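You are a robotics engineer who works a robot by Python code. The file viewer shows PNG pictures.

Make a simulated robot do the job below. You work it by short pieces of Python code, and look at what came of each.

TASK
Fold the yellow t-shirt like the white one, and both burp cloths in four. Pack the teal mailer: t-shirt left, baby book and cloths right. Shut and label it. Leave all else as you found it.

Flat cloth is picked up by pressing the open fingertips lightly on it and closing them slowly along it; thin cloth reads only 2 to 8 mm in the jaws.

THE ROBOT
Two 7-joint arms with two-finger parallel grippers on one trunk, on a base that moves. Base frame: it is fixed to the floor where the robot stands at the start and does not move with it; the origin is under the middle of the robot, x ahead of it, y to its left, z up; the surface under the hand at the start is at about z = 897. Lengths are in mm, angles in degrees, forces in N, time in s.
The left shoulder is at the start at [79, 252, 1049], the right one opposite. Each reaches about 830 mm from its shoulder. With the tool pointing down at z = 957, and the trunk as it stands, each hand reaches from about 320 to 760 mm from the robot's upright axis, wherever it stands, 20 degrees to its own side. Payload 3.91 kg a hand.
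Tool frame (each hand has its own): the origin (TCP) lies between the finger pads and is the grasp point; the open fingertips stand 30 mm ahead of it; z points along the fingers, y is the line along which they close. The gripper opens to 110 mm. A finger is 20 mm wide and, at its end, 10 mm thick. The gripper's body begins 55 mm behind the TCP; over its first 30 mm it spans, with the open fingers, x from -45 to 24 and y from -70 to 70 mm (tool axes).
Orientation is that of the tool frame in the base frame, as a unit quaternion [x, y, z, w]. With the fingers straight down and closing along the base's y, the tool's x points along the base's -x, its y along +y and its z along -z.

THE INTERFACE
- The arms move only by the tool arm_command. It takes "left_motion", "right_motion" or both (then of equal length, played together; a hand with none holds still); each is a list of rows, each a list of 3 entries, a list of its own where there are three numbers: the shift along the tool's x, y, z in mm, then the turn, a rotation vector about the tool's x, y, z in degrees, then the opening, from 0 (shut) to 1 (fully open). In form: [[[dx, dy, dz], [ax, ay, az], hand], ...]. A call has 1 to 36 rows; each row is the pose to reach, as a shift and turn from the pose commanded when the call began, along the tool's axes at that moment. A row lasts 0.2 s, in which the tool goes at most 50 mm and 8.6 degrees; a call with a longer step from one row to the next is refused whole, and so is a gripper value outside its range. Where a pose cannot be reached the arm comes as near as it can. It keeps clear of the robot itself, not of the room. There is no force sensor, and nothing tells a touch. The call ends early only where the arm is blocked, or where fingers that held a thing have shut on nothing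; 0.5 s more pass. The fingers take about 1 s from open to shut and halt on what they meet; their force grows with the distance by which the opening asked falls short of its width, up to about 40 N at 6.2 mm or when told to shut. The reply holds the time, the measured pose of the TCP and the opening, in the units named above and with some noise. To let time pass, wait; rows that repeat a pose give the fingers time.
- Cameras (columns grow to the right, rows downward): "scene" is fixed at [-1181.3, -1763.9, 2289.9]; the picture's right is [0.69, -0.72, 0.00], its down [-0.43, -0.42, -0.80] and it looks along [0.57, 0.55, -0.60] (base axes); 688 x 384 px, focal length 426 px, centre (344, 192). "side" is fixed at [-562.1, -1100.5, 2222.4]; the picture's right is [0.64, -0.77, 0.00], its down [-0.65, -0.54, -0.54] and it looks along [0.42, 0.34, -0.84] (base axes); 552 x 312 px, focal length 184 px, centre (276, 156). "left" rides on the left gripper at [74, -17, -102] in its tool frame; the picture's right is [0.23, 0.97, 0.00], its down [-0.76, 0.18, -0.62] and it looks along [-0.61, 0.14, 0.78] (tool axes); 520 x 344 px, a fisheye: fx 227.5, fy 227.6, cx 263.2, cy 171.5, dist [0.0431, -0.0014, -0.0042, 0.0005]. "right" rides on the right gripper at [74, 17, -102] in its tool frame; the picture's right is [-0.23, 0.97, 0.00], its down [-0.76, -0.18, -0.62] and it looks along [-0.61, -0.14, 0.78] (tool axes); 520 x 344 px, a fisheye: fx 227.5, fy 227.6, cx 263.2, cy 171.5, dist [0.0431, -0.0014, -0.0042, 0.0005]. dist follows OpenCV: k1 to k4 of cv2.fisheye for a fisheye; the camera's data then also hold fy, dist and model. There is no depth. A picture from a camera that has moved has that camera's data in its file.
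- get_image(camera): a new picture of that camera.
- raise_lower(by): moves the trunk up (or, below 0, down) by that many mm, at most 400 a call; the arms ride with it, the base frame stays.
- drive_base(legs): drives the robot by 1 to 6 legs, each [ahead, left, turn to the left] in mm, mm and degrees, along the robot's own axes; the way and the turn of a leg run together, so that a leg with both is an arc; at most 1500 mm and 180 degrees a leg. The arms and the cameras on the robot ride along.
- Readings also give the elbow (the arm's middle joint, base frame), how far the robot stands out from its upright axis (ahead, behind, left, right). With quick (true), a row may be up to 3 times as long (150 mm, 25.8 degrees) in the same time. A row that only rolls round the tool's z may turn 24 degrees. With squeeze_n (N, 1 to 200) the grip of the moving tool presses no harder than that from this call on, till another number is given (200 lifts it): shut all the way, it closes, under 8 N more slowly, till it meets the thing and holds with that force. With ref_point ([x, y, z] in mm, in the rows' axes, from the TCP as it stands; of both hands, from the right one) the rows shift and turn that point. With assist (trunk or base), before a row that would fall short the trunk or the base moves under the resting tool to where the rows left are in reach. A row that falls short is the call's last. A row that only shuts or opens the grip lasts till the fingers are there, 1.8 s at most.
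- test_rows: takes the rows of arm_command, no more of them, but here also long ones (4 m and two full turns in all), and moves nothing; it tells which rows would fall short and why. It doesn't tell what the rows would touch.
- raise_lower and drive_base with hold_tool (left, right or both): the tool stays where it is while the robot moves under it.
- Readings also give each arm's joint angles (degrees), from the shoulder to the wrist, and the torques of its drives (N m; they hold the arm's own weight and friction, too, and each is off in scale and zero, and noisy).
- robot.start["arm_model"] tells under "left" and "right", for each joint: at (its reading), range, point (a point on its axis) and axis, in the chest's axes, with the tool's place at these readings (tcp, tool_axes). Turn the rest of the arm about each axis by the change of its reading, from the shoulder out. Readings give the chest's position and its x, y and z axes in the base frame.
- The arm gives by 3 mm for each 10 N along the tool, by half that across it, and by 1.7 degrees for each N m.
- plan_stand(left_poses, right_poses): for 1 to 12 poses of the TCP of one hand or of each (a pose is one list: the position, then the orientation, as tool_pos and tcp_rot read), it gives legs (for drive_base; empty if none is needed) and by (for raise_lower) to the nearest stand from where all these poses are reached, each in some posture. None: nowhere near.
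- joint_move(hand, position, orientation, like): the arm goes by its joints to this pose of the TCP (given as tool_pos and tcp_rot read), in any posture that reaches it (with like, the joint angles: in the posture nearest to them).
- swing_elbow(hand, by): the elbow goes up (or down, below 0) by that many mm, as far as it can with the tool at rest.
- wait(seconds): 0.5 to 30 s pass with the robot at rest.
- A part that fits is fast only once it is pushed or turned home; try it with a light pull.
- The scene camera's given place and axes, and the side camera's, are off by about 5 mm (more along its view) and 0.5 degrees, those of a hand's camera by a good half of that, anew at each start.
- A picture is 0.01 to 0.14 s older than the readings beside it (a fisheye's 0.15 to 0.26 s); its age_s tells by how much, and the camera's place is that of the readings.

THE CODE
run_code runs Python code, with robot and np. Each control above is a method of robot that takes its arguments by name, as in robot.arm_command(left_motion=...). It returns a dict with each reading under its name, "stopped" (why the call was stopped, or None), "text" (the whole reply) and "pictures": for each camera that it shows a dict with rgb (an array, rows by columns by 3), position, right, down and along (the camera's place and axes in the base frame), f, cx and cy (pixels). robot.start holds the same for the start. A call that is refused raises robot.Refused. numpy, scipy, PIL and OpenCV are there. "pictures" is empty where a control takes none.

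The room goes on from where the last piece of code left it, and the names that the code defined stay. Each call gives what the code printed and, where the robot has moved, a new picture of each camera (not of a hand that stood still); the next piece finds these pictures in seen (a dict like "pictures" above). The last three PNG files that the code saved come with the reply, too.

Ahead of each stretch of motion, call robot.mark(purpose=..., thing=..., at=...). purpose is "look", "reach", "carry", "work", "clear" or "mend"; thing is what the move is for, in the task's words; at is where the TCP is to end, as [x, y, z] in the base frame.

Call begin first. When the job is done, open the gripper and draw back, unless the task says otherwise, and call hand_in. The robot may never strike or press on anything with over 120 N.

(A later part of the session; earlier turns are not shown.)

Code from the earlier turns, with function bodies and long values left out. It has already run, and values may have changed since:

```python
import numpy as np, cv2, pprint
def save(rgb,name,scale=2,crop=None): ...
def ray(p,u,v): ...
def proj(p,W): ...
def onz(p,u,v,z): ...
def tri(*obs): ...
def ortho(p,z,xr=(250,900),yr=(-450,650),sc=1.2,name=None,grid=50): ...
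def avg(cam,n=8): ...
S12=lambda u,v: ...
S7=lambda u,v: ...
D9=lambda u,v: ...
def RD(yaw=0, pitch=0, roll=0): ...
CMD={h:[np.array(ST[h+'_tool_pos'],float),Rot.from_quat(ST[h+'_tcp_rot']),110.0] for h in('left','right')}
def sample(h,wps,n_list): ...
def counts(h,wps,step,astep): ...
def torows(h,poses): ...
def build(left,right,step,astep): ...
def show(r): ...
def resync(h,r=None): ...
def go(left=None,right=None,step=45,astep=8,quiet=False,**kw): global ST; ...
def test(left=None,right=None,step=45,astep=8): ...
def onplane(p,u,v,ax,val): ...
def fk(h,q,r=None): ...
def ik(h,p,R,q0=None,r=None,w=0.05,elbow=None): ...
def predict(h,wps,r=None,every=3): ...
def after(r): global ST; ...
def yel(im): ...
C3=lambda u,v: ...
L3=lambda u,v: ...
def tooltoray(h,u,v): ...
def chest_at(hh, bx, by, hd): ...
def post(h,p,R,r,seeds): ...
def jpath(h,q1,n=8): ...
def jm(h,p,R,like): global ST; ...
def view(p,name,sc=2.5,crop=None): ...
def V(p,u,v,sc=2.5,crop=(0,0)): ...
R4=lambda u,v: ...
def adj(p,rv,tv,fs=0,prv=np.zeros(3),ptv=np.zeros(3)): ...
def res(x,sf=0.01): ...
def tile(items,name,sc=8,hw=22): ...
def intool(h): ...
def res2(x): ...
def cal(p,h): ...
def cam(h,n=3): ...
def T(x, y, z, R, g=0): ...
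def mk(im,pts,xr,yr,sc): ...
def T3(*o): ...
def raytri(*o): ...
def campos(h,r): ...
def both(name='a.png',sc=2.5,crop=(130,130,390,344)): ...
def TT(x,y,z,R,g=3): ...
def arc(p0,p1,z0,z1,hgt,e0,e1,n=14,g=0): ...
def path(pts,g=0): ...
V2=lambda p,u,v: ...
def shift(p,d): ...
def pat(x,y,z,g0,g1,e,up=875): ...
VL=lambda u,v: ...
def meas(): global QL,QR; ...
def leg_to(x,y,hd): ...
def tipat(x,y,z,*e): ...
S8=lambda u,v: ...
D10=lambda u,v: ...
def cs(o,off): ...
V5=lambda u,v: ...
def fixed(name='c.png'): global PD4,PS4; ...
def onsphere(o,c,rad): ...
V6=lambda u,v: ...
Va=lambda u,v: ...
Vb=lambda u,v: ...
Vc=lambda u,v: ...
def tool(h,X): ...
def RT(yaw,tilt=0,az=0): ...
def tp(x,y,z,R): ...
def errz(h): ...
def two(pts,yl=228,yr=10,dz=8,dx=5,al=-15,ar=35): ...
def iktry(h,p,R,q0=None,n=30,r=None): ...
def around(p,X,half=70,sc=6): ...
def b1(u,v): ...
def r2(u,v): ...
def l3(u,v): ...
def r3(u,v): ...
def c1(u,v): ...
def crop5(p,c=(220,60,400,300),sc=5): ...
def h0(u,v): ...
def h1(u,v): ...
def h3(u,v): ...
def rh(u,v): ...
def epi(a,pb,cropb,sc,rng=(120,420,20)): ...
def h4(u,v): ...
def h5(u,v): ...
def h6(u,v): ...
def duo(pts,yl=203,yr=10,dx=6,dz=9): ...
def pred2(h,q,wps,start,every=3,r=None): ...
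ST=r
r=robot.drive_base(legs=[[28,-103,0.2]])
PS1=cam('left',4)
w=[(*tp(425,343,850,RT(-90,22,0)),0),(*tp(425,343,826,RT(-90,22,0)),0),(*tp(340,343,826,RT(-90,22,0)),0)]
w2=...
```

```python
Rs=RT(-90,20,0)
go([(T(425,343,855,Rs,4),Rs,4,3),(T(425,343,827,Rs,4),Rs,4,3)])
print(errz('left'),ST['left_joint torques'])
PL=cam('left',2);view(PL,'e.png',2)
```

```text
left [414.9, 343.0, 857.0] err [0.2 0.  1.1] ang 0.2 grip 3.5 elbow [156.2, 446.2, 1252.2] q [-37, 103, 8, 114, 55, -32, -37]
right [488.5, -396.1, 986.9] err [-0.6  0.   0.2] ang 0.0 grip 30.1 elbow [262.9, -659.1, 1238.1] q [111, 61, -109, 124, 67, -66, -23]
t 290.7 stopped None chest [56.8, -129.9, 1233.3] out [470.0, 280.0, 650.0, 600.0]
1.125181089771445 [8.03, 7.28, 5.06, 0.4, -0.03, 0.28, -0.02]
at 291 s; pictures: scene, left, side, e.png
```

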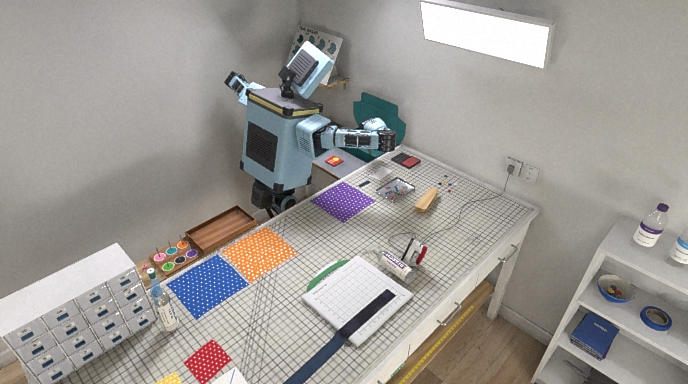

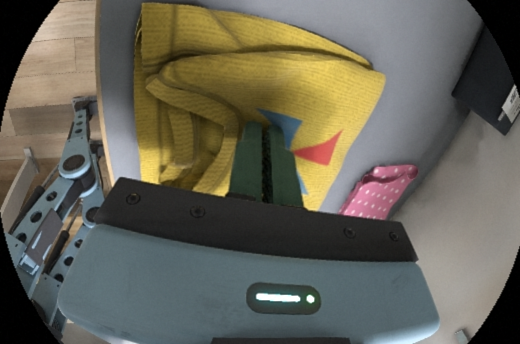

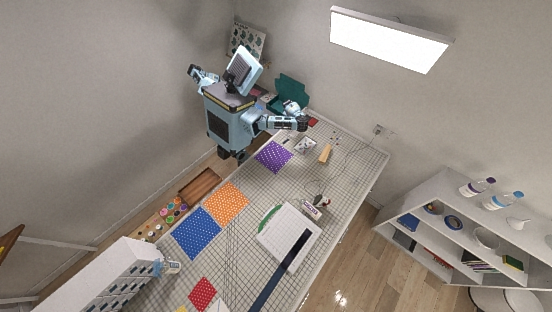

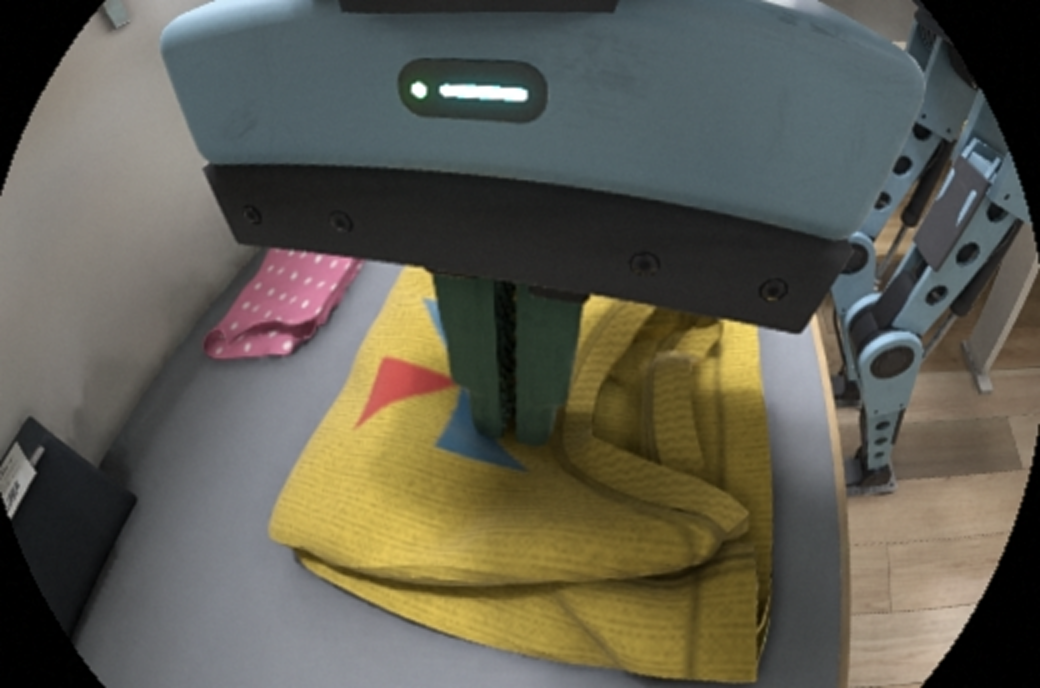

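```python
go([(T(395,343,826,Rs,4),Rs,4,4)])
PL=cam('left',2);view(PL,'e.png',2)
```

```text
left [386.5, 342.8, 855.9] err [ 1.8 -0.2  1. ] ang 0.5 grip 3.2 elbow [118.2, 454.0, 1238.9] q [-18, 96, -10, 118, 51, -35, -39]
right [488.9, -396.1, 986.5] err [-0.2  0.  -0.2] ang 0.0 grip 30.1 elbow [262.9, -659.1, 1238.1] q [111, 61, -109, 124, 67, -66, -23]
t 292.4 stopped None chest [56.9, -129.9, 1233.8] out [480.0, 280.0, 650.0, 600.0]
at 292 s; pictures: scene, left, side, e.png
```

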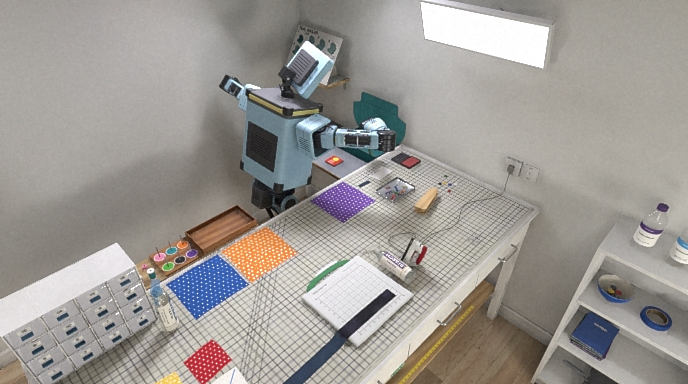

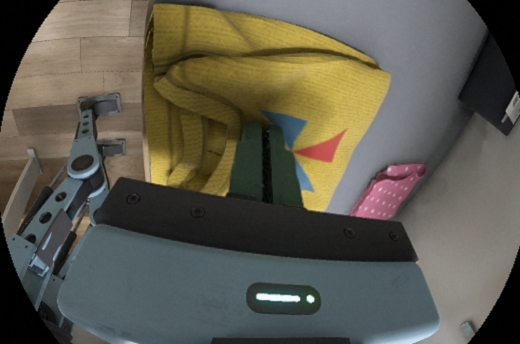

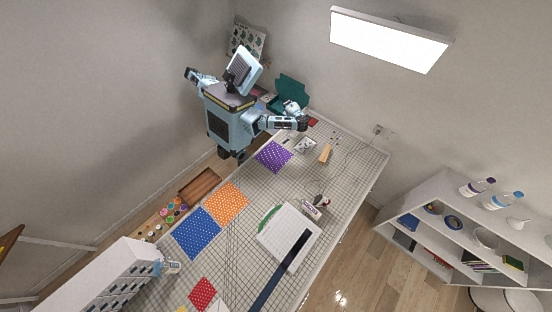

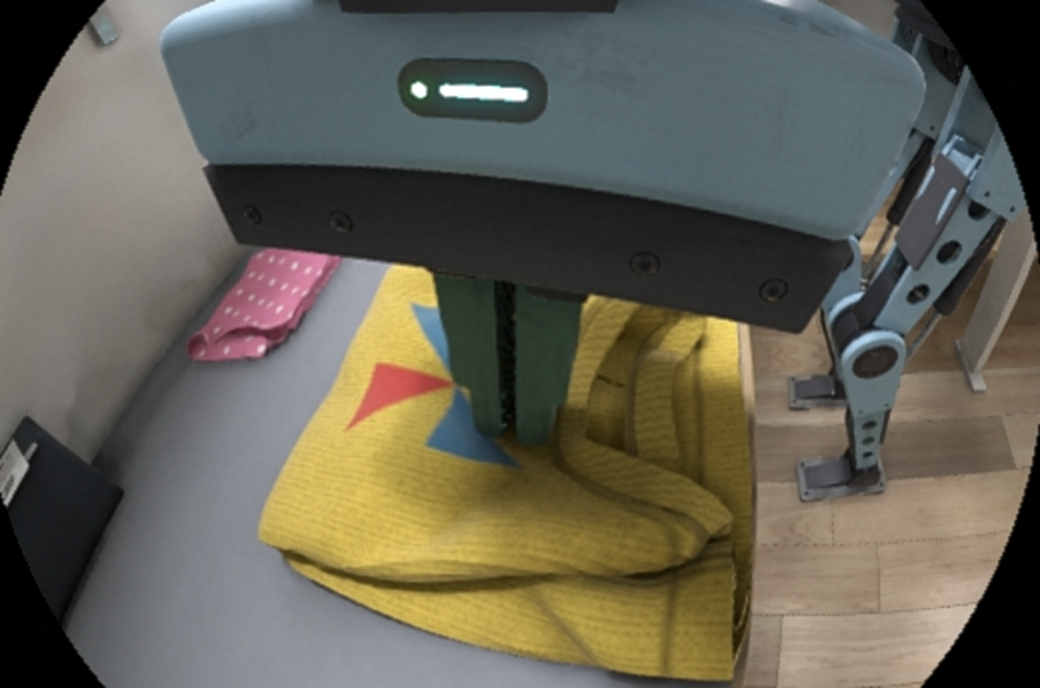

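```python
go([(T(333,343,826,Rs,4),Rs,4,6)],quiet=True);print(errz('left'))
PS2=cam('left',2);view(PS2,'f.png',2)
w=[(*tp(330,343,862,RT(-90,26,0)),30,2),(*tp(270,343,885,RT(-90,45,0)),80,4)]
go(w)
PS3=cam('left',3);view(PS3,'e.png',2)
```

```text
1.625181089771445
left [248.7, 343.2, 906.0] err [-0.1  0.2 -0.2] ang 0.5 grip 80.4 elbow [3.1, 438.0, 1311.9] q [51, 114, -108, 137, -54, -32, 42]
right [488.7, -396.1, 986.9] err [-0.4  0.   0.2] ang 0.0 grip 30.1 elbow [262.9, -659.1, 1238.1] q [111, 61, -109, 124, 67, -66, -23]
t 296.3 stopped None chest [56.7, -129.7, 1233.8] out [480.0, 280.0, 640.0, 600.0]
at 296 s; pictures: scene, left, side, f.png, e.png
```

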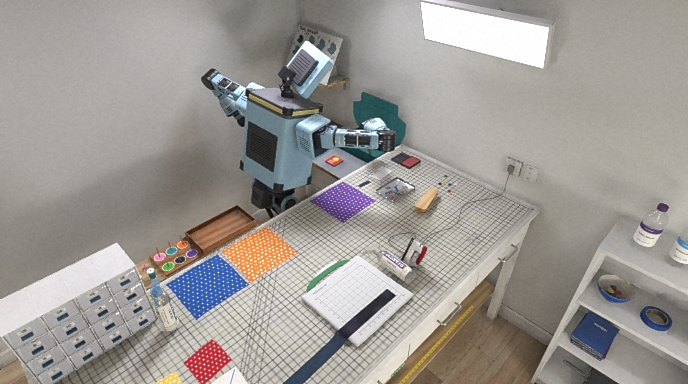

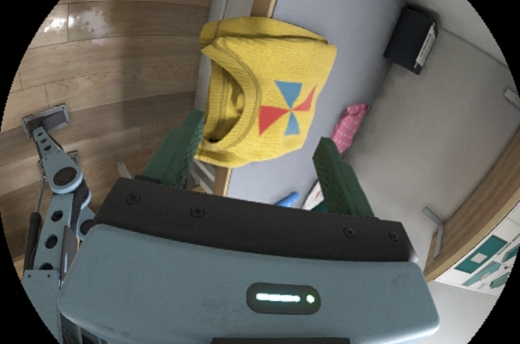

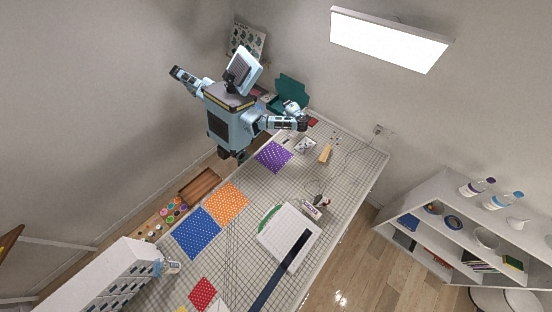

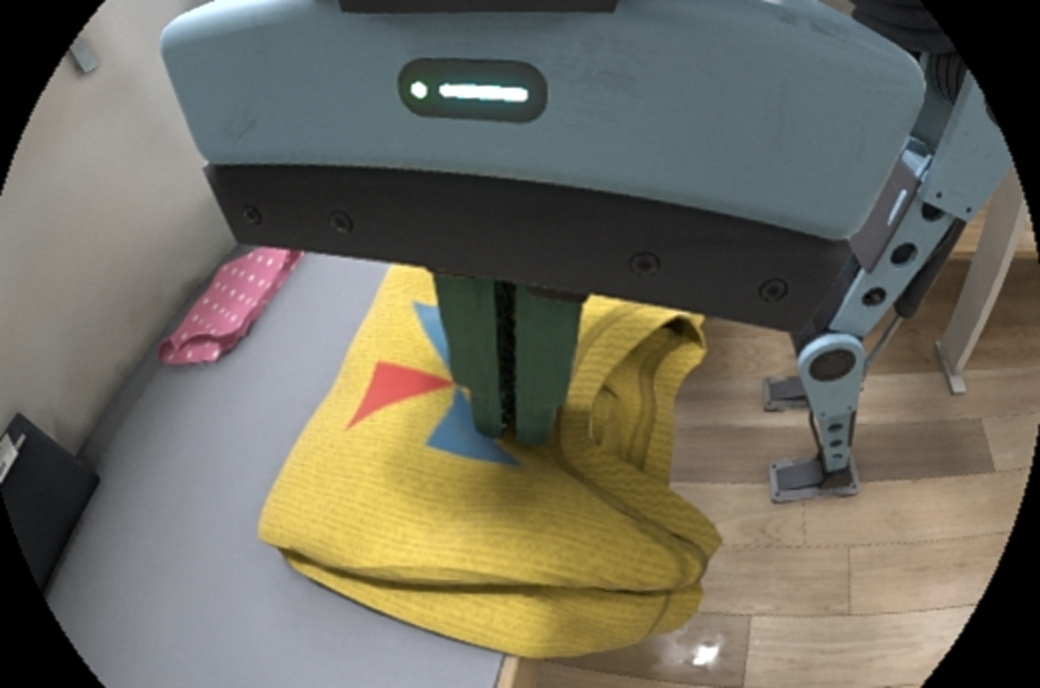

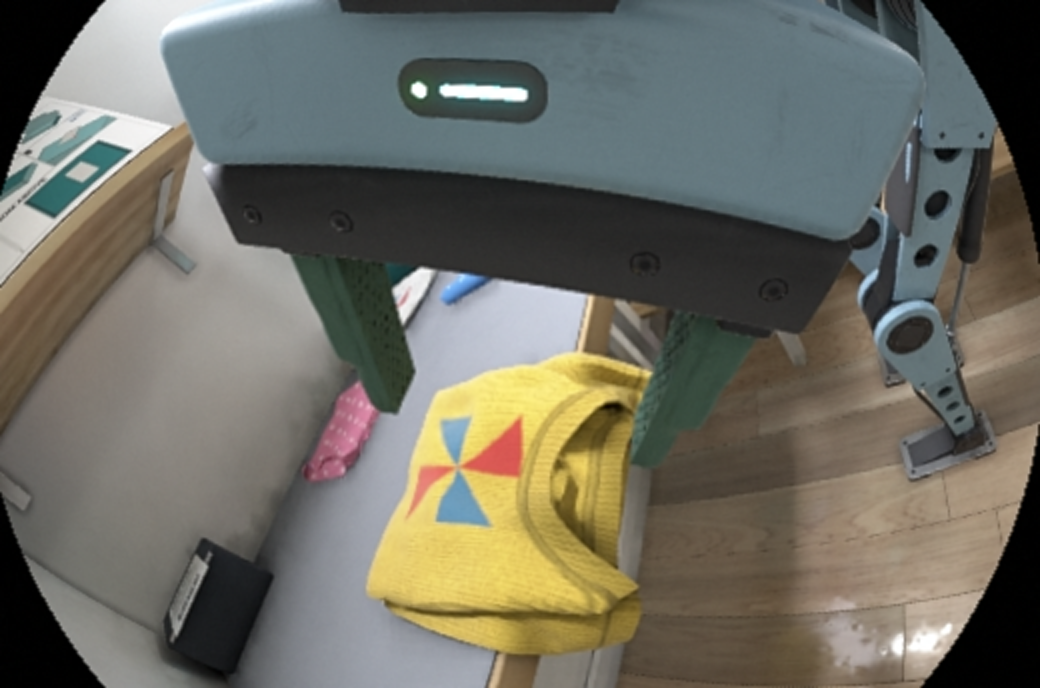

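```python
w=[(*tp(232,343,850,RT(-90,65,0)),100),(*tp(228,343,805,RT(-90,85,0)),110)]
predict('left',w,every=1);test(w)
w3=[(*tp(300,343,795,RT(-90,100,0)),110),(*tp(308,343,825,RT(-90,90,0)),20)]
predict('left',w+w3,every=2);test(w+w3)
```

```text
0 [234. 343. 892.] err 0.0 0.0 [52, 110, -117, 133, -70, -43, 52] elbow [  11.  444. 1292.] wrist [  85.  343. 1010.]
1 [219. 343. 877.] err 0.0 0.0 [51, 104, -124, 128, -80, -56, 58] elbow [  29.  451. 1264.] wrist [ 58. 343. 977.]
2 [205. 343. 863.] err 0.0 0.0 [49, 96, -129, 122, -84, -71, 61] elbow [  52.  456. 1230.] wrist [ 33. 343. 943.]
3 [203. 343. 844.] err 0.0 0.0 [46, 87, -131, 115, -85, -84, 63] elbow [  78.  454. 1187.] wrist [ 22. 343. 904.]
4 [200. 343. 826.] err 0.0 0.0 [41, 79, -131, 107, -85, -95, 65] elbow [  96.  445. 1144.] wrist [ 14. 343. 864.]
5 [198. 343. 808.] err 0.0 0.0 [37, 72, -129, 98, -83, -104, 67] elbow [ 106.  431. 1104.] wrist [  9. 343. 824.]
6 rows: every row is in reach
0 [234. 343. 892.] err 0.0 0.0 [52, 110, -117, 133, -70, -43, 52] elbow [  11.  444. 1292.] wrist [  85.  343. 1010.]
2 [205. 343. 863.] err 0.0 0.0 [49, 96, -129, 122, -84, -71, 61] elbow [  52.  456. 1230.] wrist [ 33. 343. 943.]
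4 [200. 343. 826.] err 0.0 0.0 [41, 79, -131, 107, -85, -95, 65] elbow [  96.  445. 1144.] wrist [ 14. 343. 864.]
6 [234. 343. 799.] err 0.0 0.0 [38, 67, -126, 91, -82, -107, 69] elbow [ 119.  418. 1080.] wrist [ 44. 343. 790.]
8 [274. 343. 807.] err 0.0 0.0 [42, 67, -124, 91, -82, -104, 70] elbow [ 129.  420. 1086.] wrist [ 85. 343. 791.]
9 [278. 343. 825.] err 0.0 0.0 [45, 73, -125, 99, -83, -97, 67] elbow [ 121.  434. 1118.] wrist [ 88. 343. 825.]
10 rows: every row is in reach
at 296 s; pictures: scene, side
```

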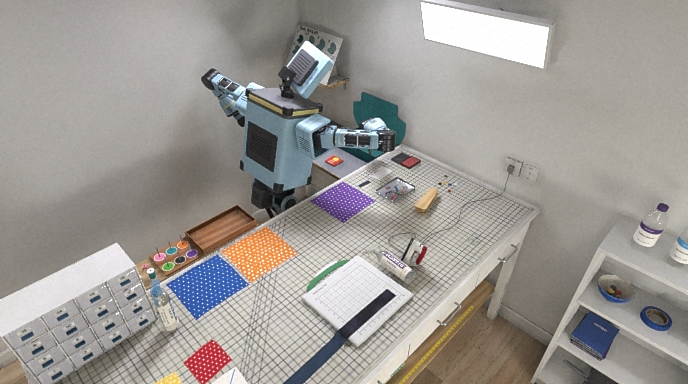

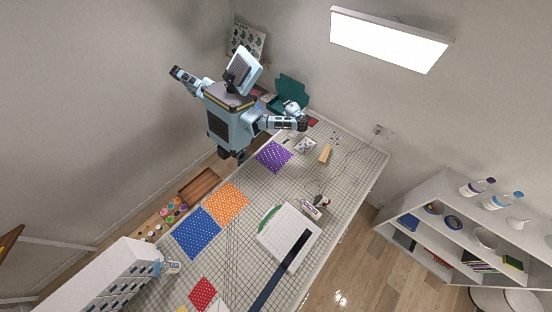

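```python
w=[(*tp(238,343,852,RT(-90,65,0)),100),(*tp(238,343,808,RT(-90,85,0)),110)]
go(w)
PS4_=cam('left',3);view(PS4_,'e.png',2);view(PS4_,'f.png',5,(170,130,350,344))
```

```text
left [208.4, 342.8, 809.7] err [ 0.3 -0.2 -0.9] ang 0.4 grip 110.0 elbow [100.0, 434.1, 1109.0] q [34, 73, -123, 99, -85, -101, 67]
right [488.9, -395.8, 986.9] err [-0.2  0.3  0.2] ang 0.2 grip 30.1 elbow [262.9, -659.1, 1238.1] q [111, 61, -109, 124, 68, -66, -23]
t 298.0 stopped None chest [57.3, -129.6, 1233.0] out [480.0, 280.0, 630.0, 600.0]
at 298 s; pictures: scene, left, side, e.png, f.png
```

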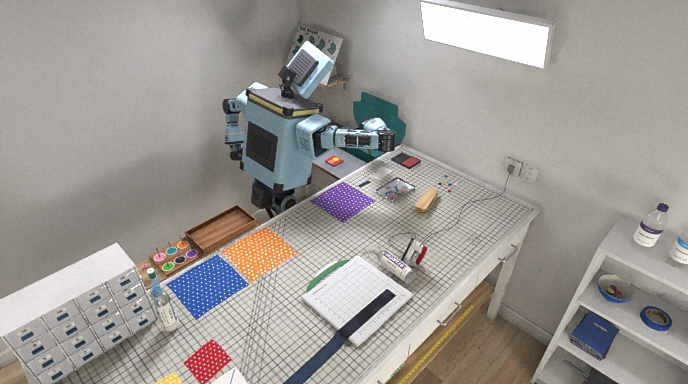

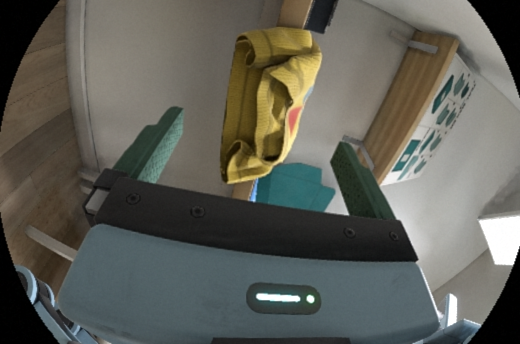

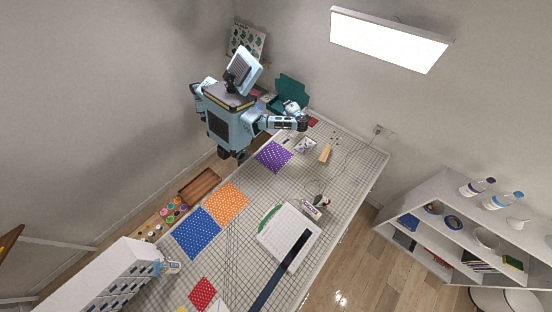

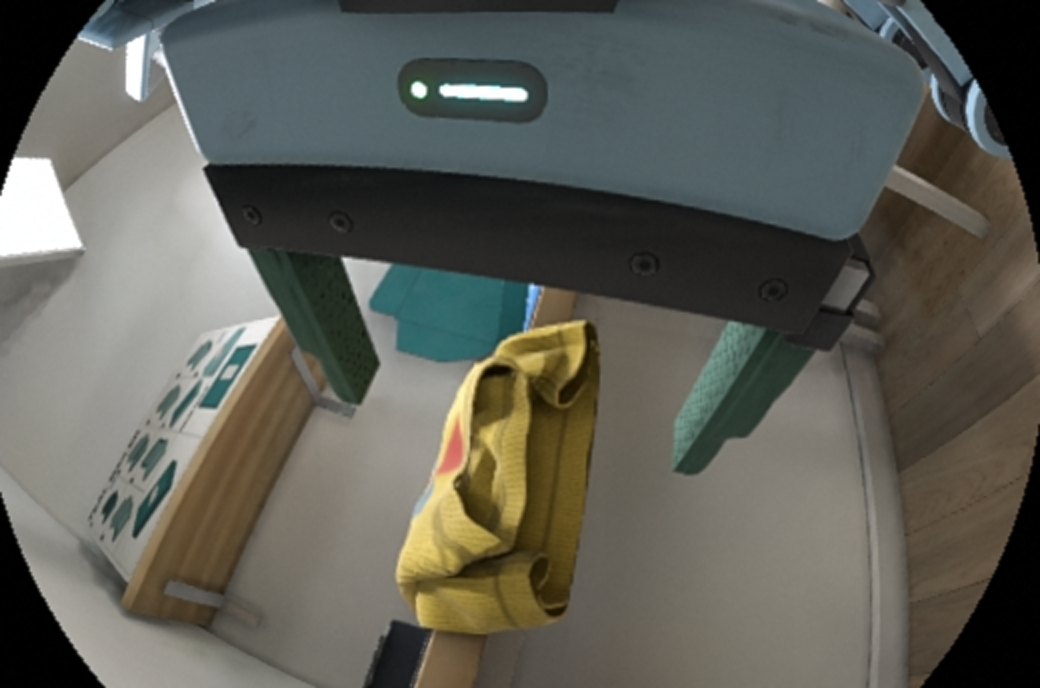

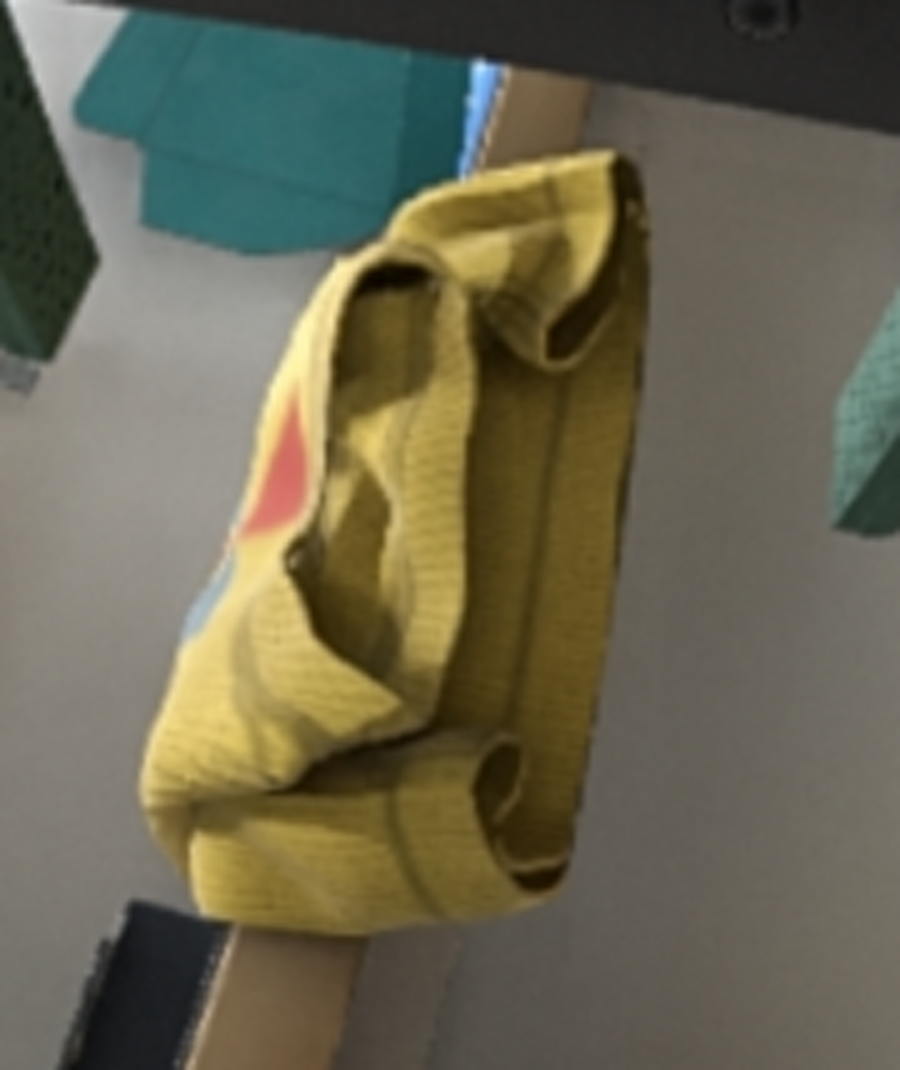

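```python
def s4(u,v): return V(PS4_,u,v,5,(170,130))
def onx(o,x):
    d=ray(*o);p=np.array(o[0]['position']);return (p+d*(x-p[0])/d[0]).round()
for n,uv in[('edge top L',(215,1000)),('edge bot L',(350,1000)),('edge top R',(495,120)),('edge bot R',(585,120))]: print(n,onx(s4(*uv),316))
for x in(275,290,305):
    print(x,'hem mid',onx(s4(618,560),x),'hem L',onx(s4(570,880),x),'hem R',onx(s4(645,230),x),'back neck',onx(s4(466,540),x),'front neck',onx(s4(318,520),x),'top',onx(s4(145,780),x))
view(PS3,'g.png',5,(220,160,350,344))
```

```text
edge top L [316. 430. 818.]
edge bot L [316. 424. 796.]
edge top R [316. 220. 813.]
edge bot R [316. 212. 790.]
275 hem mid [275. 347. 772.] hem L [275. 399. 770.] hem R [275. 278. 776.] back neck [275. 349. 797.] front neck [275. 352. 821.] top [275. 400. 834.]
290 hem mid [290. 340. 769.] hem L [290. 397. 768.] hem R [290. 265. 774.] back neck [290. 343. 797.] front neck [290. 346. 823.] top [290. 399. 837.]
305 hem mid [305. 334. 767.] hem L [305. 395. 765.] hem R [305. 253. 772.] back neck [305. 337. 796.] front neck [305. 341. 824.] top [305. 397. 840.]
at 298 s; pictures: g.png
```

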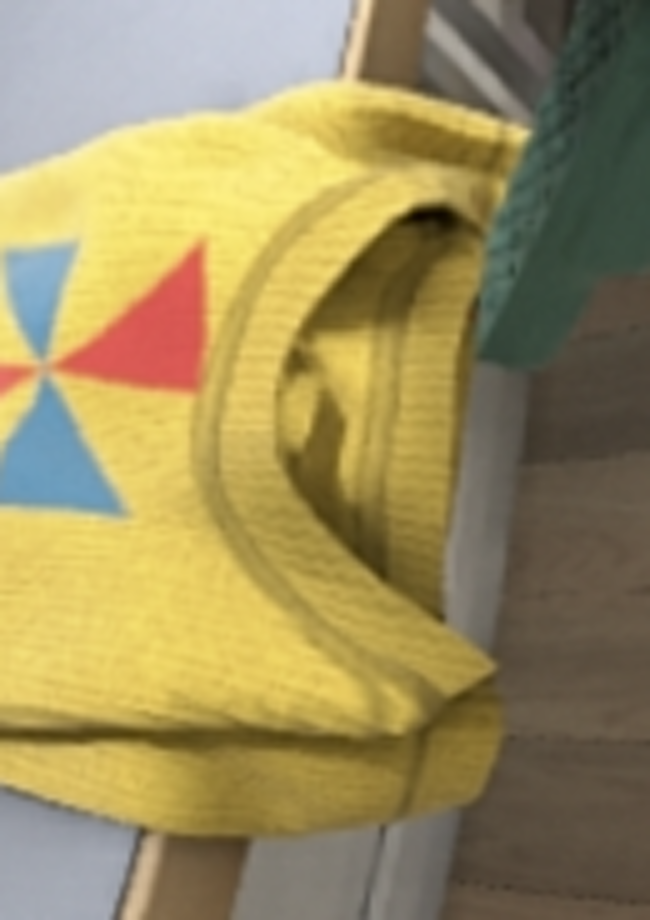

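```python
R9=RT(-90,90,0)
def low(x,z,g,n,R=R9,y=341): return (np.array([x,y,z])+R.apply([0,-g/2,-30]),R,g,n)
print(R9.apply([0,1,0]).round(2))
w=[low(290,755,108,3),low(342,757,108,3),low(339,769,100,2),low(324,779,90,2),low(307,787,80,2)]
predict('left',w,every=3);test(w)
go(w)
PL=cam('left',2);view(PL,'f.png',4,(150,120,390,344))
```

```text
[0. 0. 1.]
0 [225. 342. 774.] err 0.0 0.0 [33, 67, -121, 90, -82, -101, 70] elbow [ 109.  418. 1075.] wrist [ 36. 342. 785.]
3 [277. 341. 702.] err 0.0 0.0 [31, 52, -117, 66, -75, -99, 79] elbow [ 125.  368. 1007.] wrist [ 87. 341. 702.]
6 [310. 341. 711.] err 0.0 0.0 [35, 54, -116, 69, -75, -95, 78] elbow [ 139.  374. 1017.] wrist [121. 341. 711.]
9 [294. 341. 734.] err 0.0 0.0 [35, 58, -117, 76, -77, -97, 75] elbow [ 133.  391. 1037.] wrist [104. 341. 734.]
11 [277. 341. 747.] err 0.0 0.0 [35, 61, -118, 80, -79, -99, 74] elbow [ 127.  399. 1047.] wrist [ 87. 341. 747.]
12 rows: every row is in reach
left [276.5, 340.9, 747.0] err [-0.5 -0.1  0. ] ang 0.2 grip 79.7 elbow [119.1, 400.0, 1048.0] q [32, 61, -114, 80, -80, -97, 73]
right [488.9, -395.9, 986.8] err [-0.2  0.2  0.1] ang 0.2 grip 30.1 elbow [262.9, -659.1, 1238.1] q [111, 61, -109, 124, 67, -66, -23]
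t 300.8 stopped None chest [56.9, -129.7, 1233.8] out [480.0, 280.0, 600.0, 600.0]
at 301 s; pictures: scene, left, side, f.png
```

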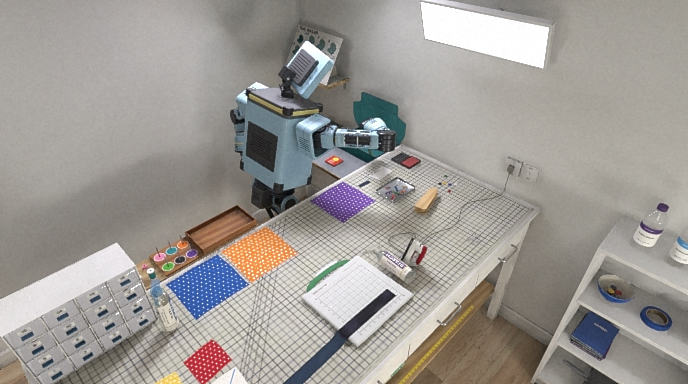

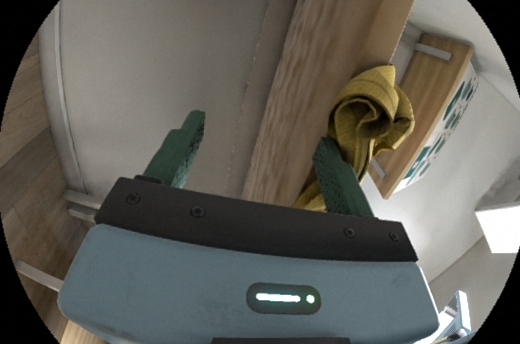

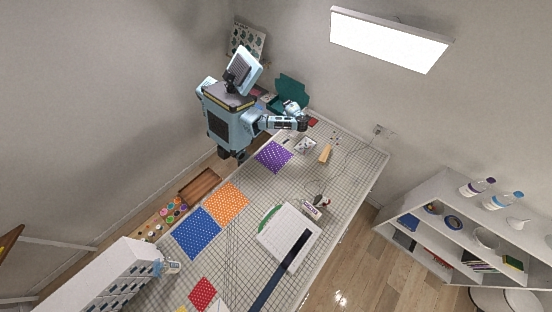

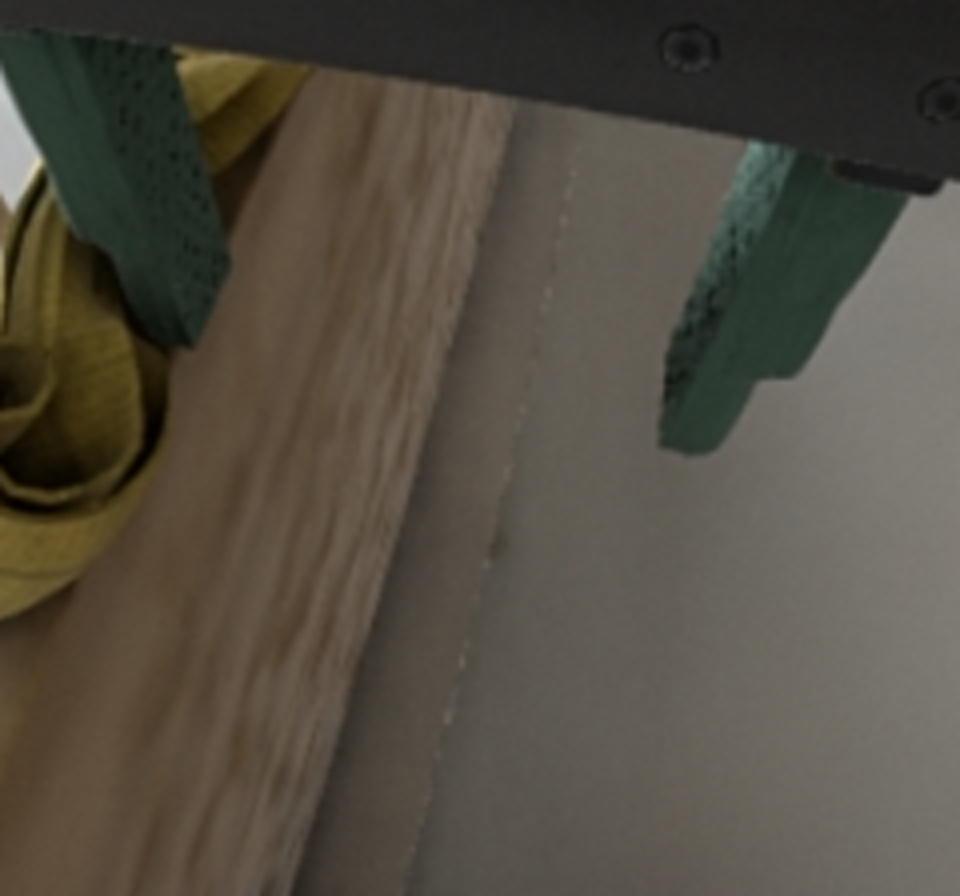

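```python
robot.mark(purpose='mend',thing='yellow t-shirt',at=[215,341,809])
def low(x,z,g,n,R=R9,y=341): return (np.array([x,y,z])+R.apply([0,g/2,-30]),R,g,n)
w=[(np.array([243-30,341,745.]),R9,85,3),low(243,754,108,3)]
print([a[0] for a in w]);go(w)
PS5=cam('left',3);view(PS5,'f.png',5,(170,130,350,344))
```

```text
[array([213., 341., 745.]), array([213., 341., 808.])]
left [213.4, 341.3, 807.6] err [ 0.4  0.3 -0.4] ang 0.3 grip 107.7 elbow [92.0, 429.0, 1096.1] q [27, 71, -114, 95, -87, -103, 67]
right [488.9, -395.9, 986.6] err [-0.2  0.2 -0.1] ang 0.2 grip 30.1 elbow [262.9, -659.1, 1238.1] q [111, 61, -109, 124, 67, -66, -23]
t 302.8 stopped None chest [57.0, -129.6, 1233.7] out [480.0, 280.0, 630.0, 600.0]
at 303 s; pictures: scene, left, side, f.png
```

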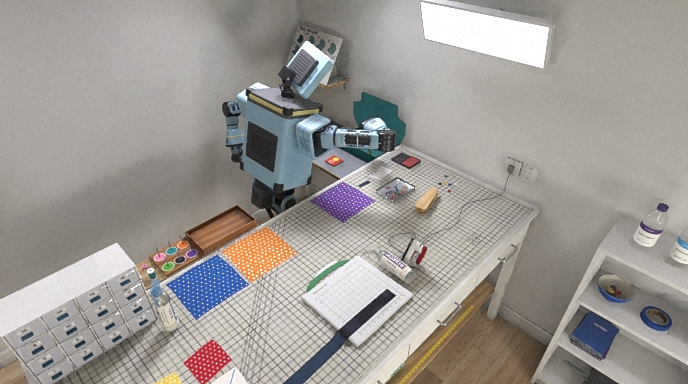

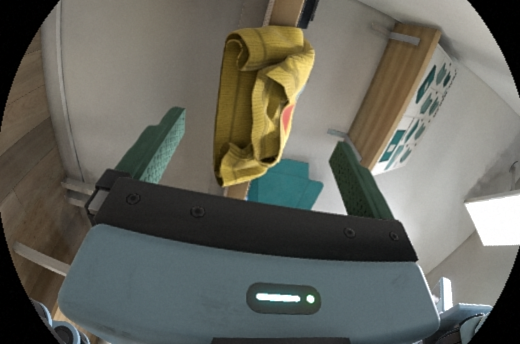

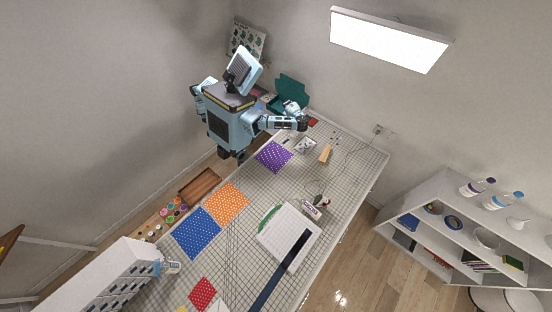

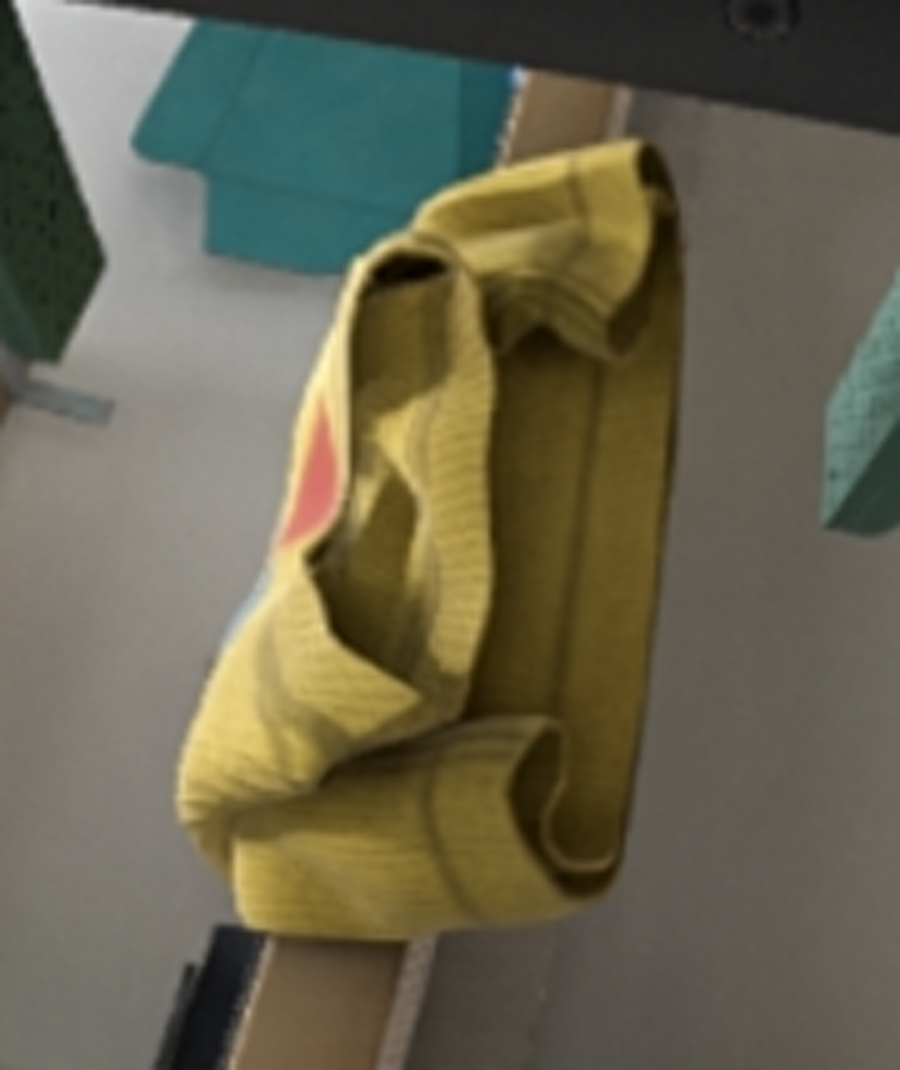

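```python
def s5(u,v): return V(PS5,u,v,5,(170,130))
print('edge',onx(s5(250,1010),316),onx(s5(388,1010),316),'hem',onx(s5(660,560),300),onx(s5(615,890),300))
w=[low(290,753,108,3),low(342,754,108,3),low(339,767,98,2),low(324,778,88,2),low(306,786,80,2)]
print([a[0].round() for a in w])
robot.mark(purpose='reach',thing='yellow t-shirt',at=[277,341,820])
go(w)
PL=cam('left',2);view(PL,'f.png',4,(150,120,390,344))
```

```text
edge [316. 429. 818.] [316. 423. 795.] hem [300. 337. 766.] [300. 396. 764.]
[array([260., 341., 807.]), array([312., 341., 808.]), array([309., 341., 816.]), array([294., 341., 822.]), array([276., 341., 826.])]
left [275.6, 340.5, 825.5] err [-0.4 -0.5 -0.5] ang 0.2 grip 79.7 elbow [99.9, 437.0, 1119.1] q [32, 75, -109, 100, -86, -93, 66]
right [488.8, -395.9, 986.8] err [-0.3  0.2  0.1] ang 0.2 grip 30.1 elbow [262.9, -659.1, 1238.1] q [111, 61, -109, 124, 67, -66, -23]
t 306.2 stopped None chest [56.8, -129.7, 1233.8] out [480.0, 280.0, 630.0, 600.0]
at 307 s; pictures: scene, left, side, f.png
```

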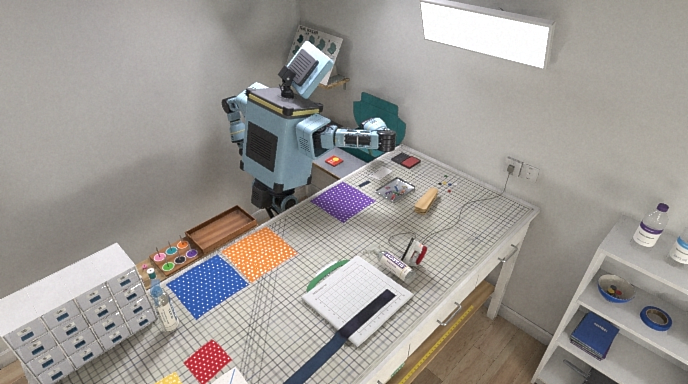

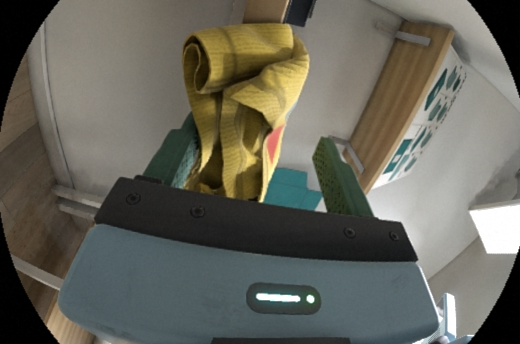

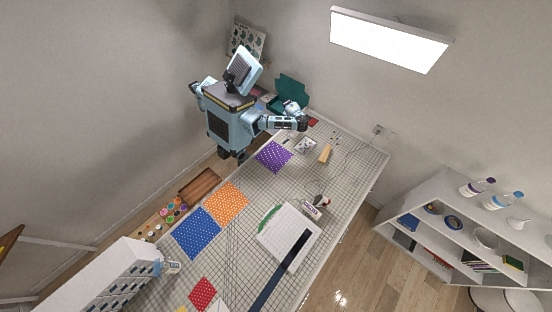

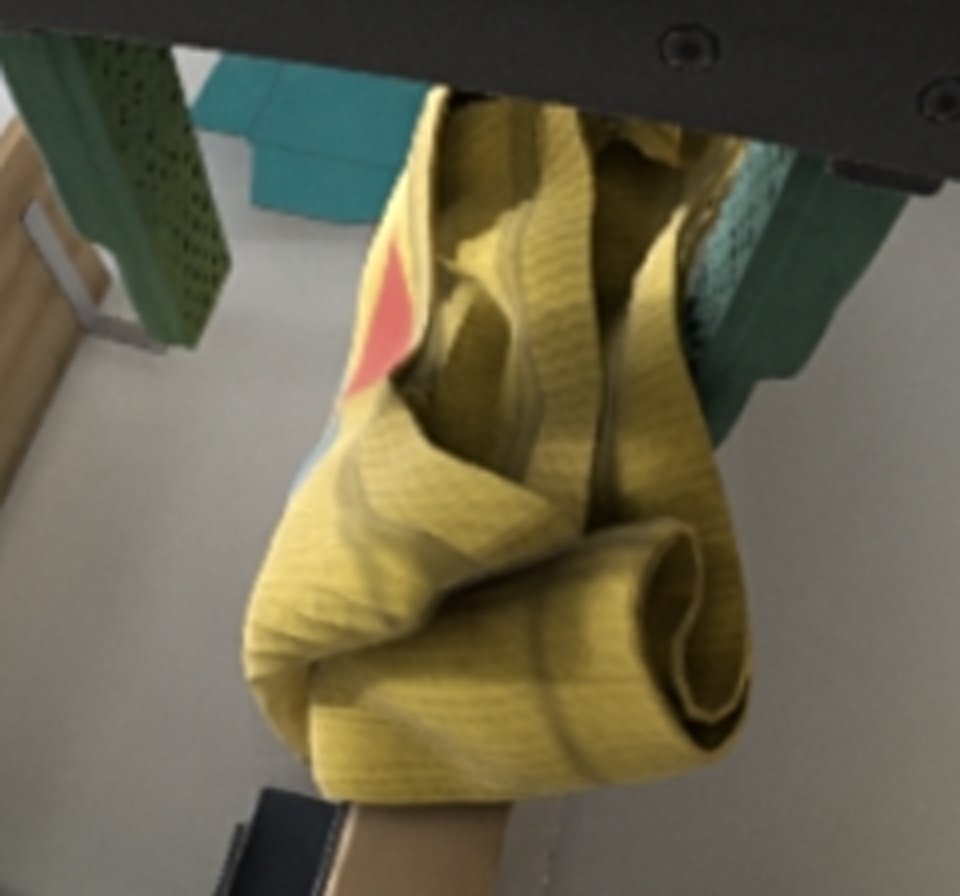

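```python
w=[low(307,802,62,2),low(309,817,44,2)]
go(w,quiet=True)
PL=cam('left',1);view(PL,'e.png',4,(150,120,390,344))
p=np.array([279,341,821.])
go([(p+[0,0,8],R9,24,2),(p,R9,0,3),(p,R9,0,1)])
PL=cam('left',2);view(PL,'f.png',4,(150,120,390,344))
```

```text
left [279.0, 341.4, 821.6] err [0.  0.4 0.6] ang 0.4 grip 7.1 elbow [101.1, 435.0, 1114.0] q [31, 74, -108, 99, -86, -93, 67]
right [488.7, -396.1, 986.8] err [-0.4  0.   0.1] ang 0.0 grip 30.1 elbow [262.9, -659.1, 1238.1] q [111, 61, -109, 124, 67, -66, -23]
t 309.6 stopped None chest [56.6, -129.9, 1233.8] out [470.0, 280.0, 630.0, 600.0]
at 310 s; pictures: scene, left, side, e.png, f.png
```

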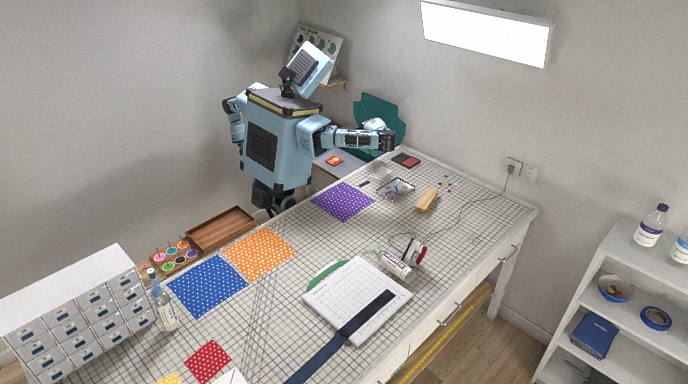

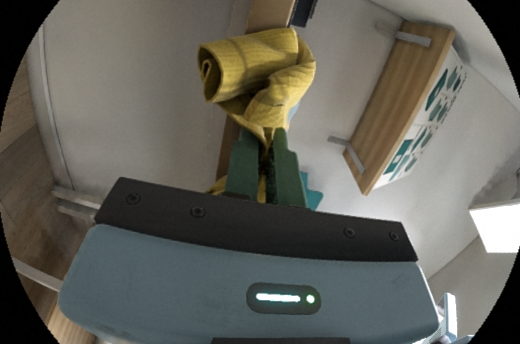

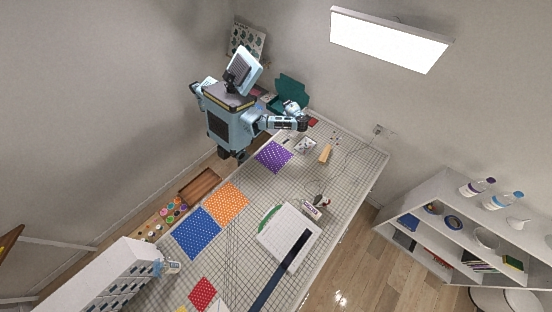

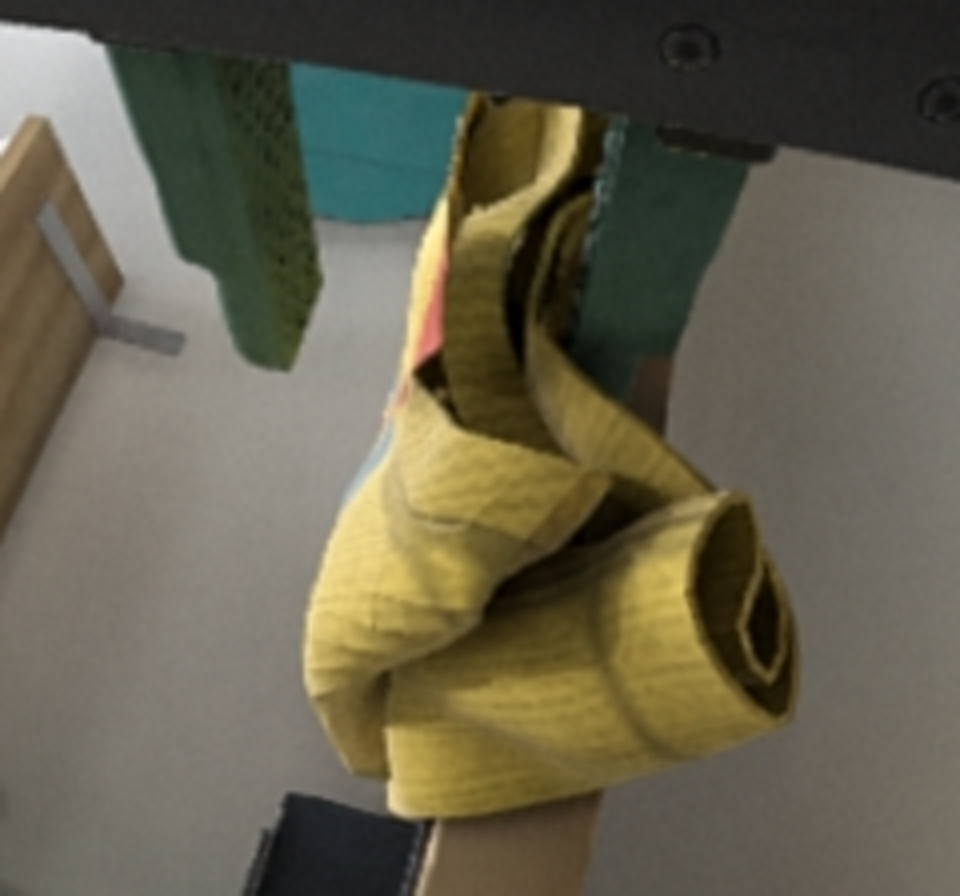

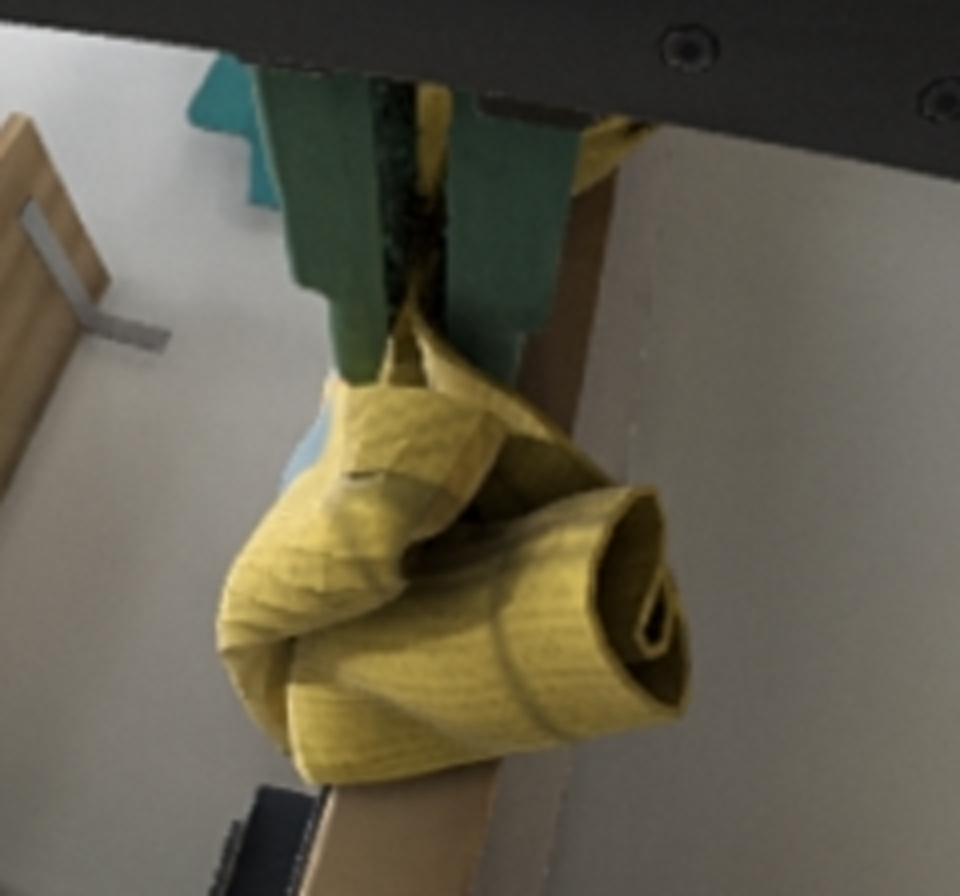

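```python
robot.mark(purpose='carry',thing='yellow t-shirt',at=[610,-140,875])
w=[(*tp(312,341,850,RT(-90,82,0)),0,3),(*tp(345,338,900,RT(-90,72,0)),0,4),(*tp(400,325,965,RT(-90,64,-3)),0,5)]
predict('left',w,every=3)
go(w)
PL=cam('left',1);view(PL,'f.png',2);fixed('g.png')
```

```text
0 [280. 341. 832.] err 0.0 0.0 [32, 78, -108, 103, -86, -89, 65] elbow [  97.  441. 1133.] wrist [ 90. 341. 841.]
3 [291. 340. 868.] err 0.0 0.0 [36, 88, -106, 115, -83, -77, 62] elbow [  82.  454. 1189.] wrist [104. 340. 902.]
6 [316. 338. 909.] err 0.0 0.0 [39, 98, -101, 126, -75, -61, 58] elbow [  63.  456. 1244.] wrist [136. 338. 968.]
9 [350. 331. 951.] err 0.0 0.0 [43, 105, -92, 133, -64, -47, 54] elbow [  47.  451. 1280.] wrist [ 175.  336. 1024.]
11 [373. 326. 978.] err 0.0 0.0 [44, 109, -84, 135, -53, -37, 49] elbow [  40.  447. 1299.] wrist [ 203.  335. 1061.]
left [373.0, 326.8, 977.7] err [-0.1  0.4 -0.5] ang 0.2 grip 4.6 elbow [35.1, 446.9, 1295.0] q [48, 109, -87, 136, -52, -36, 47]
right [489.0, -396.0, 986.7] err [-0.1  0.1  0. ] ang 0.2 grip 30.1 elbow [262.9, -659.1, 1238.1] q [111, 61, -109, 124, 67, -66, -23]
t 312.6 stopped None chest [57.7, -129.8, 1233.2] out [480.0, 280.0, 640.0, 600.0]
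at 314 s; pictures: scene, left, side, f.png, g.png
```

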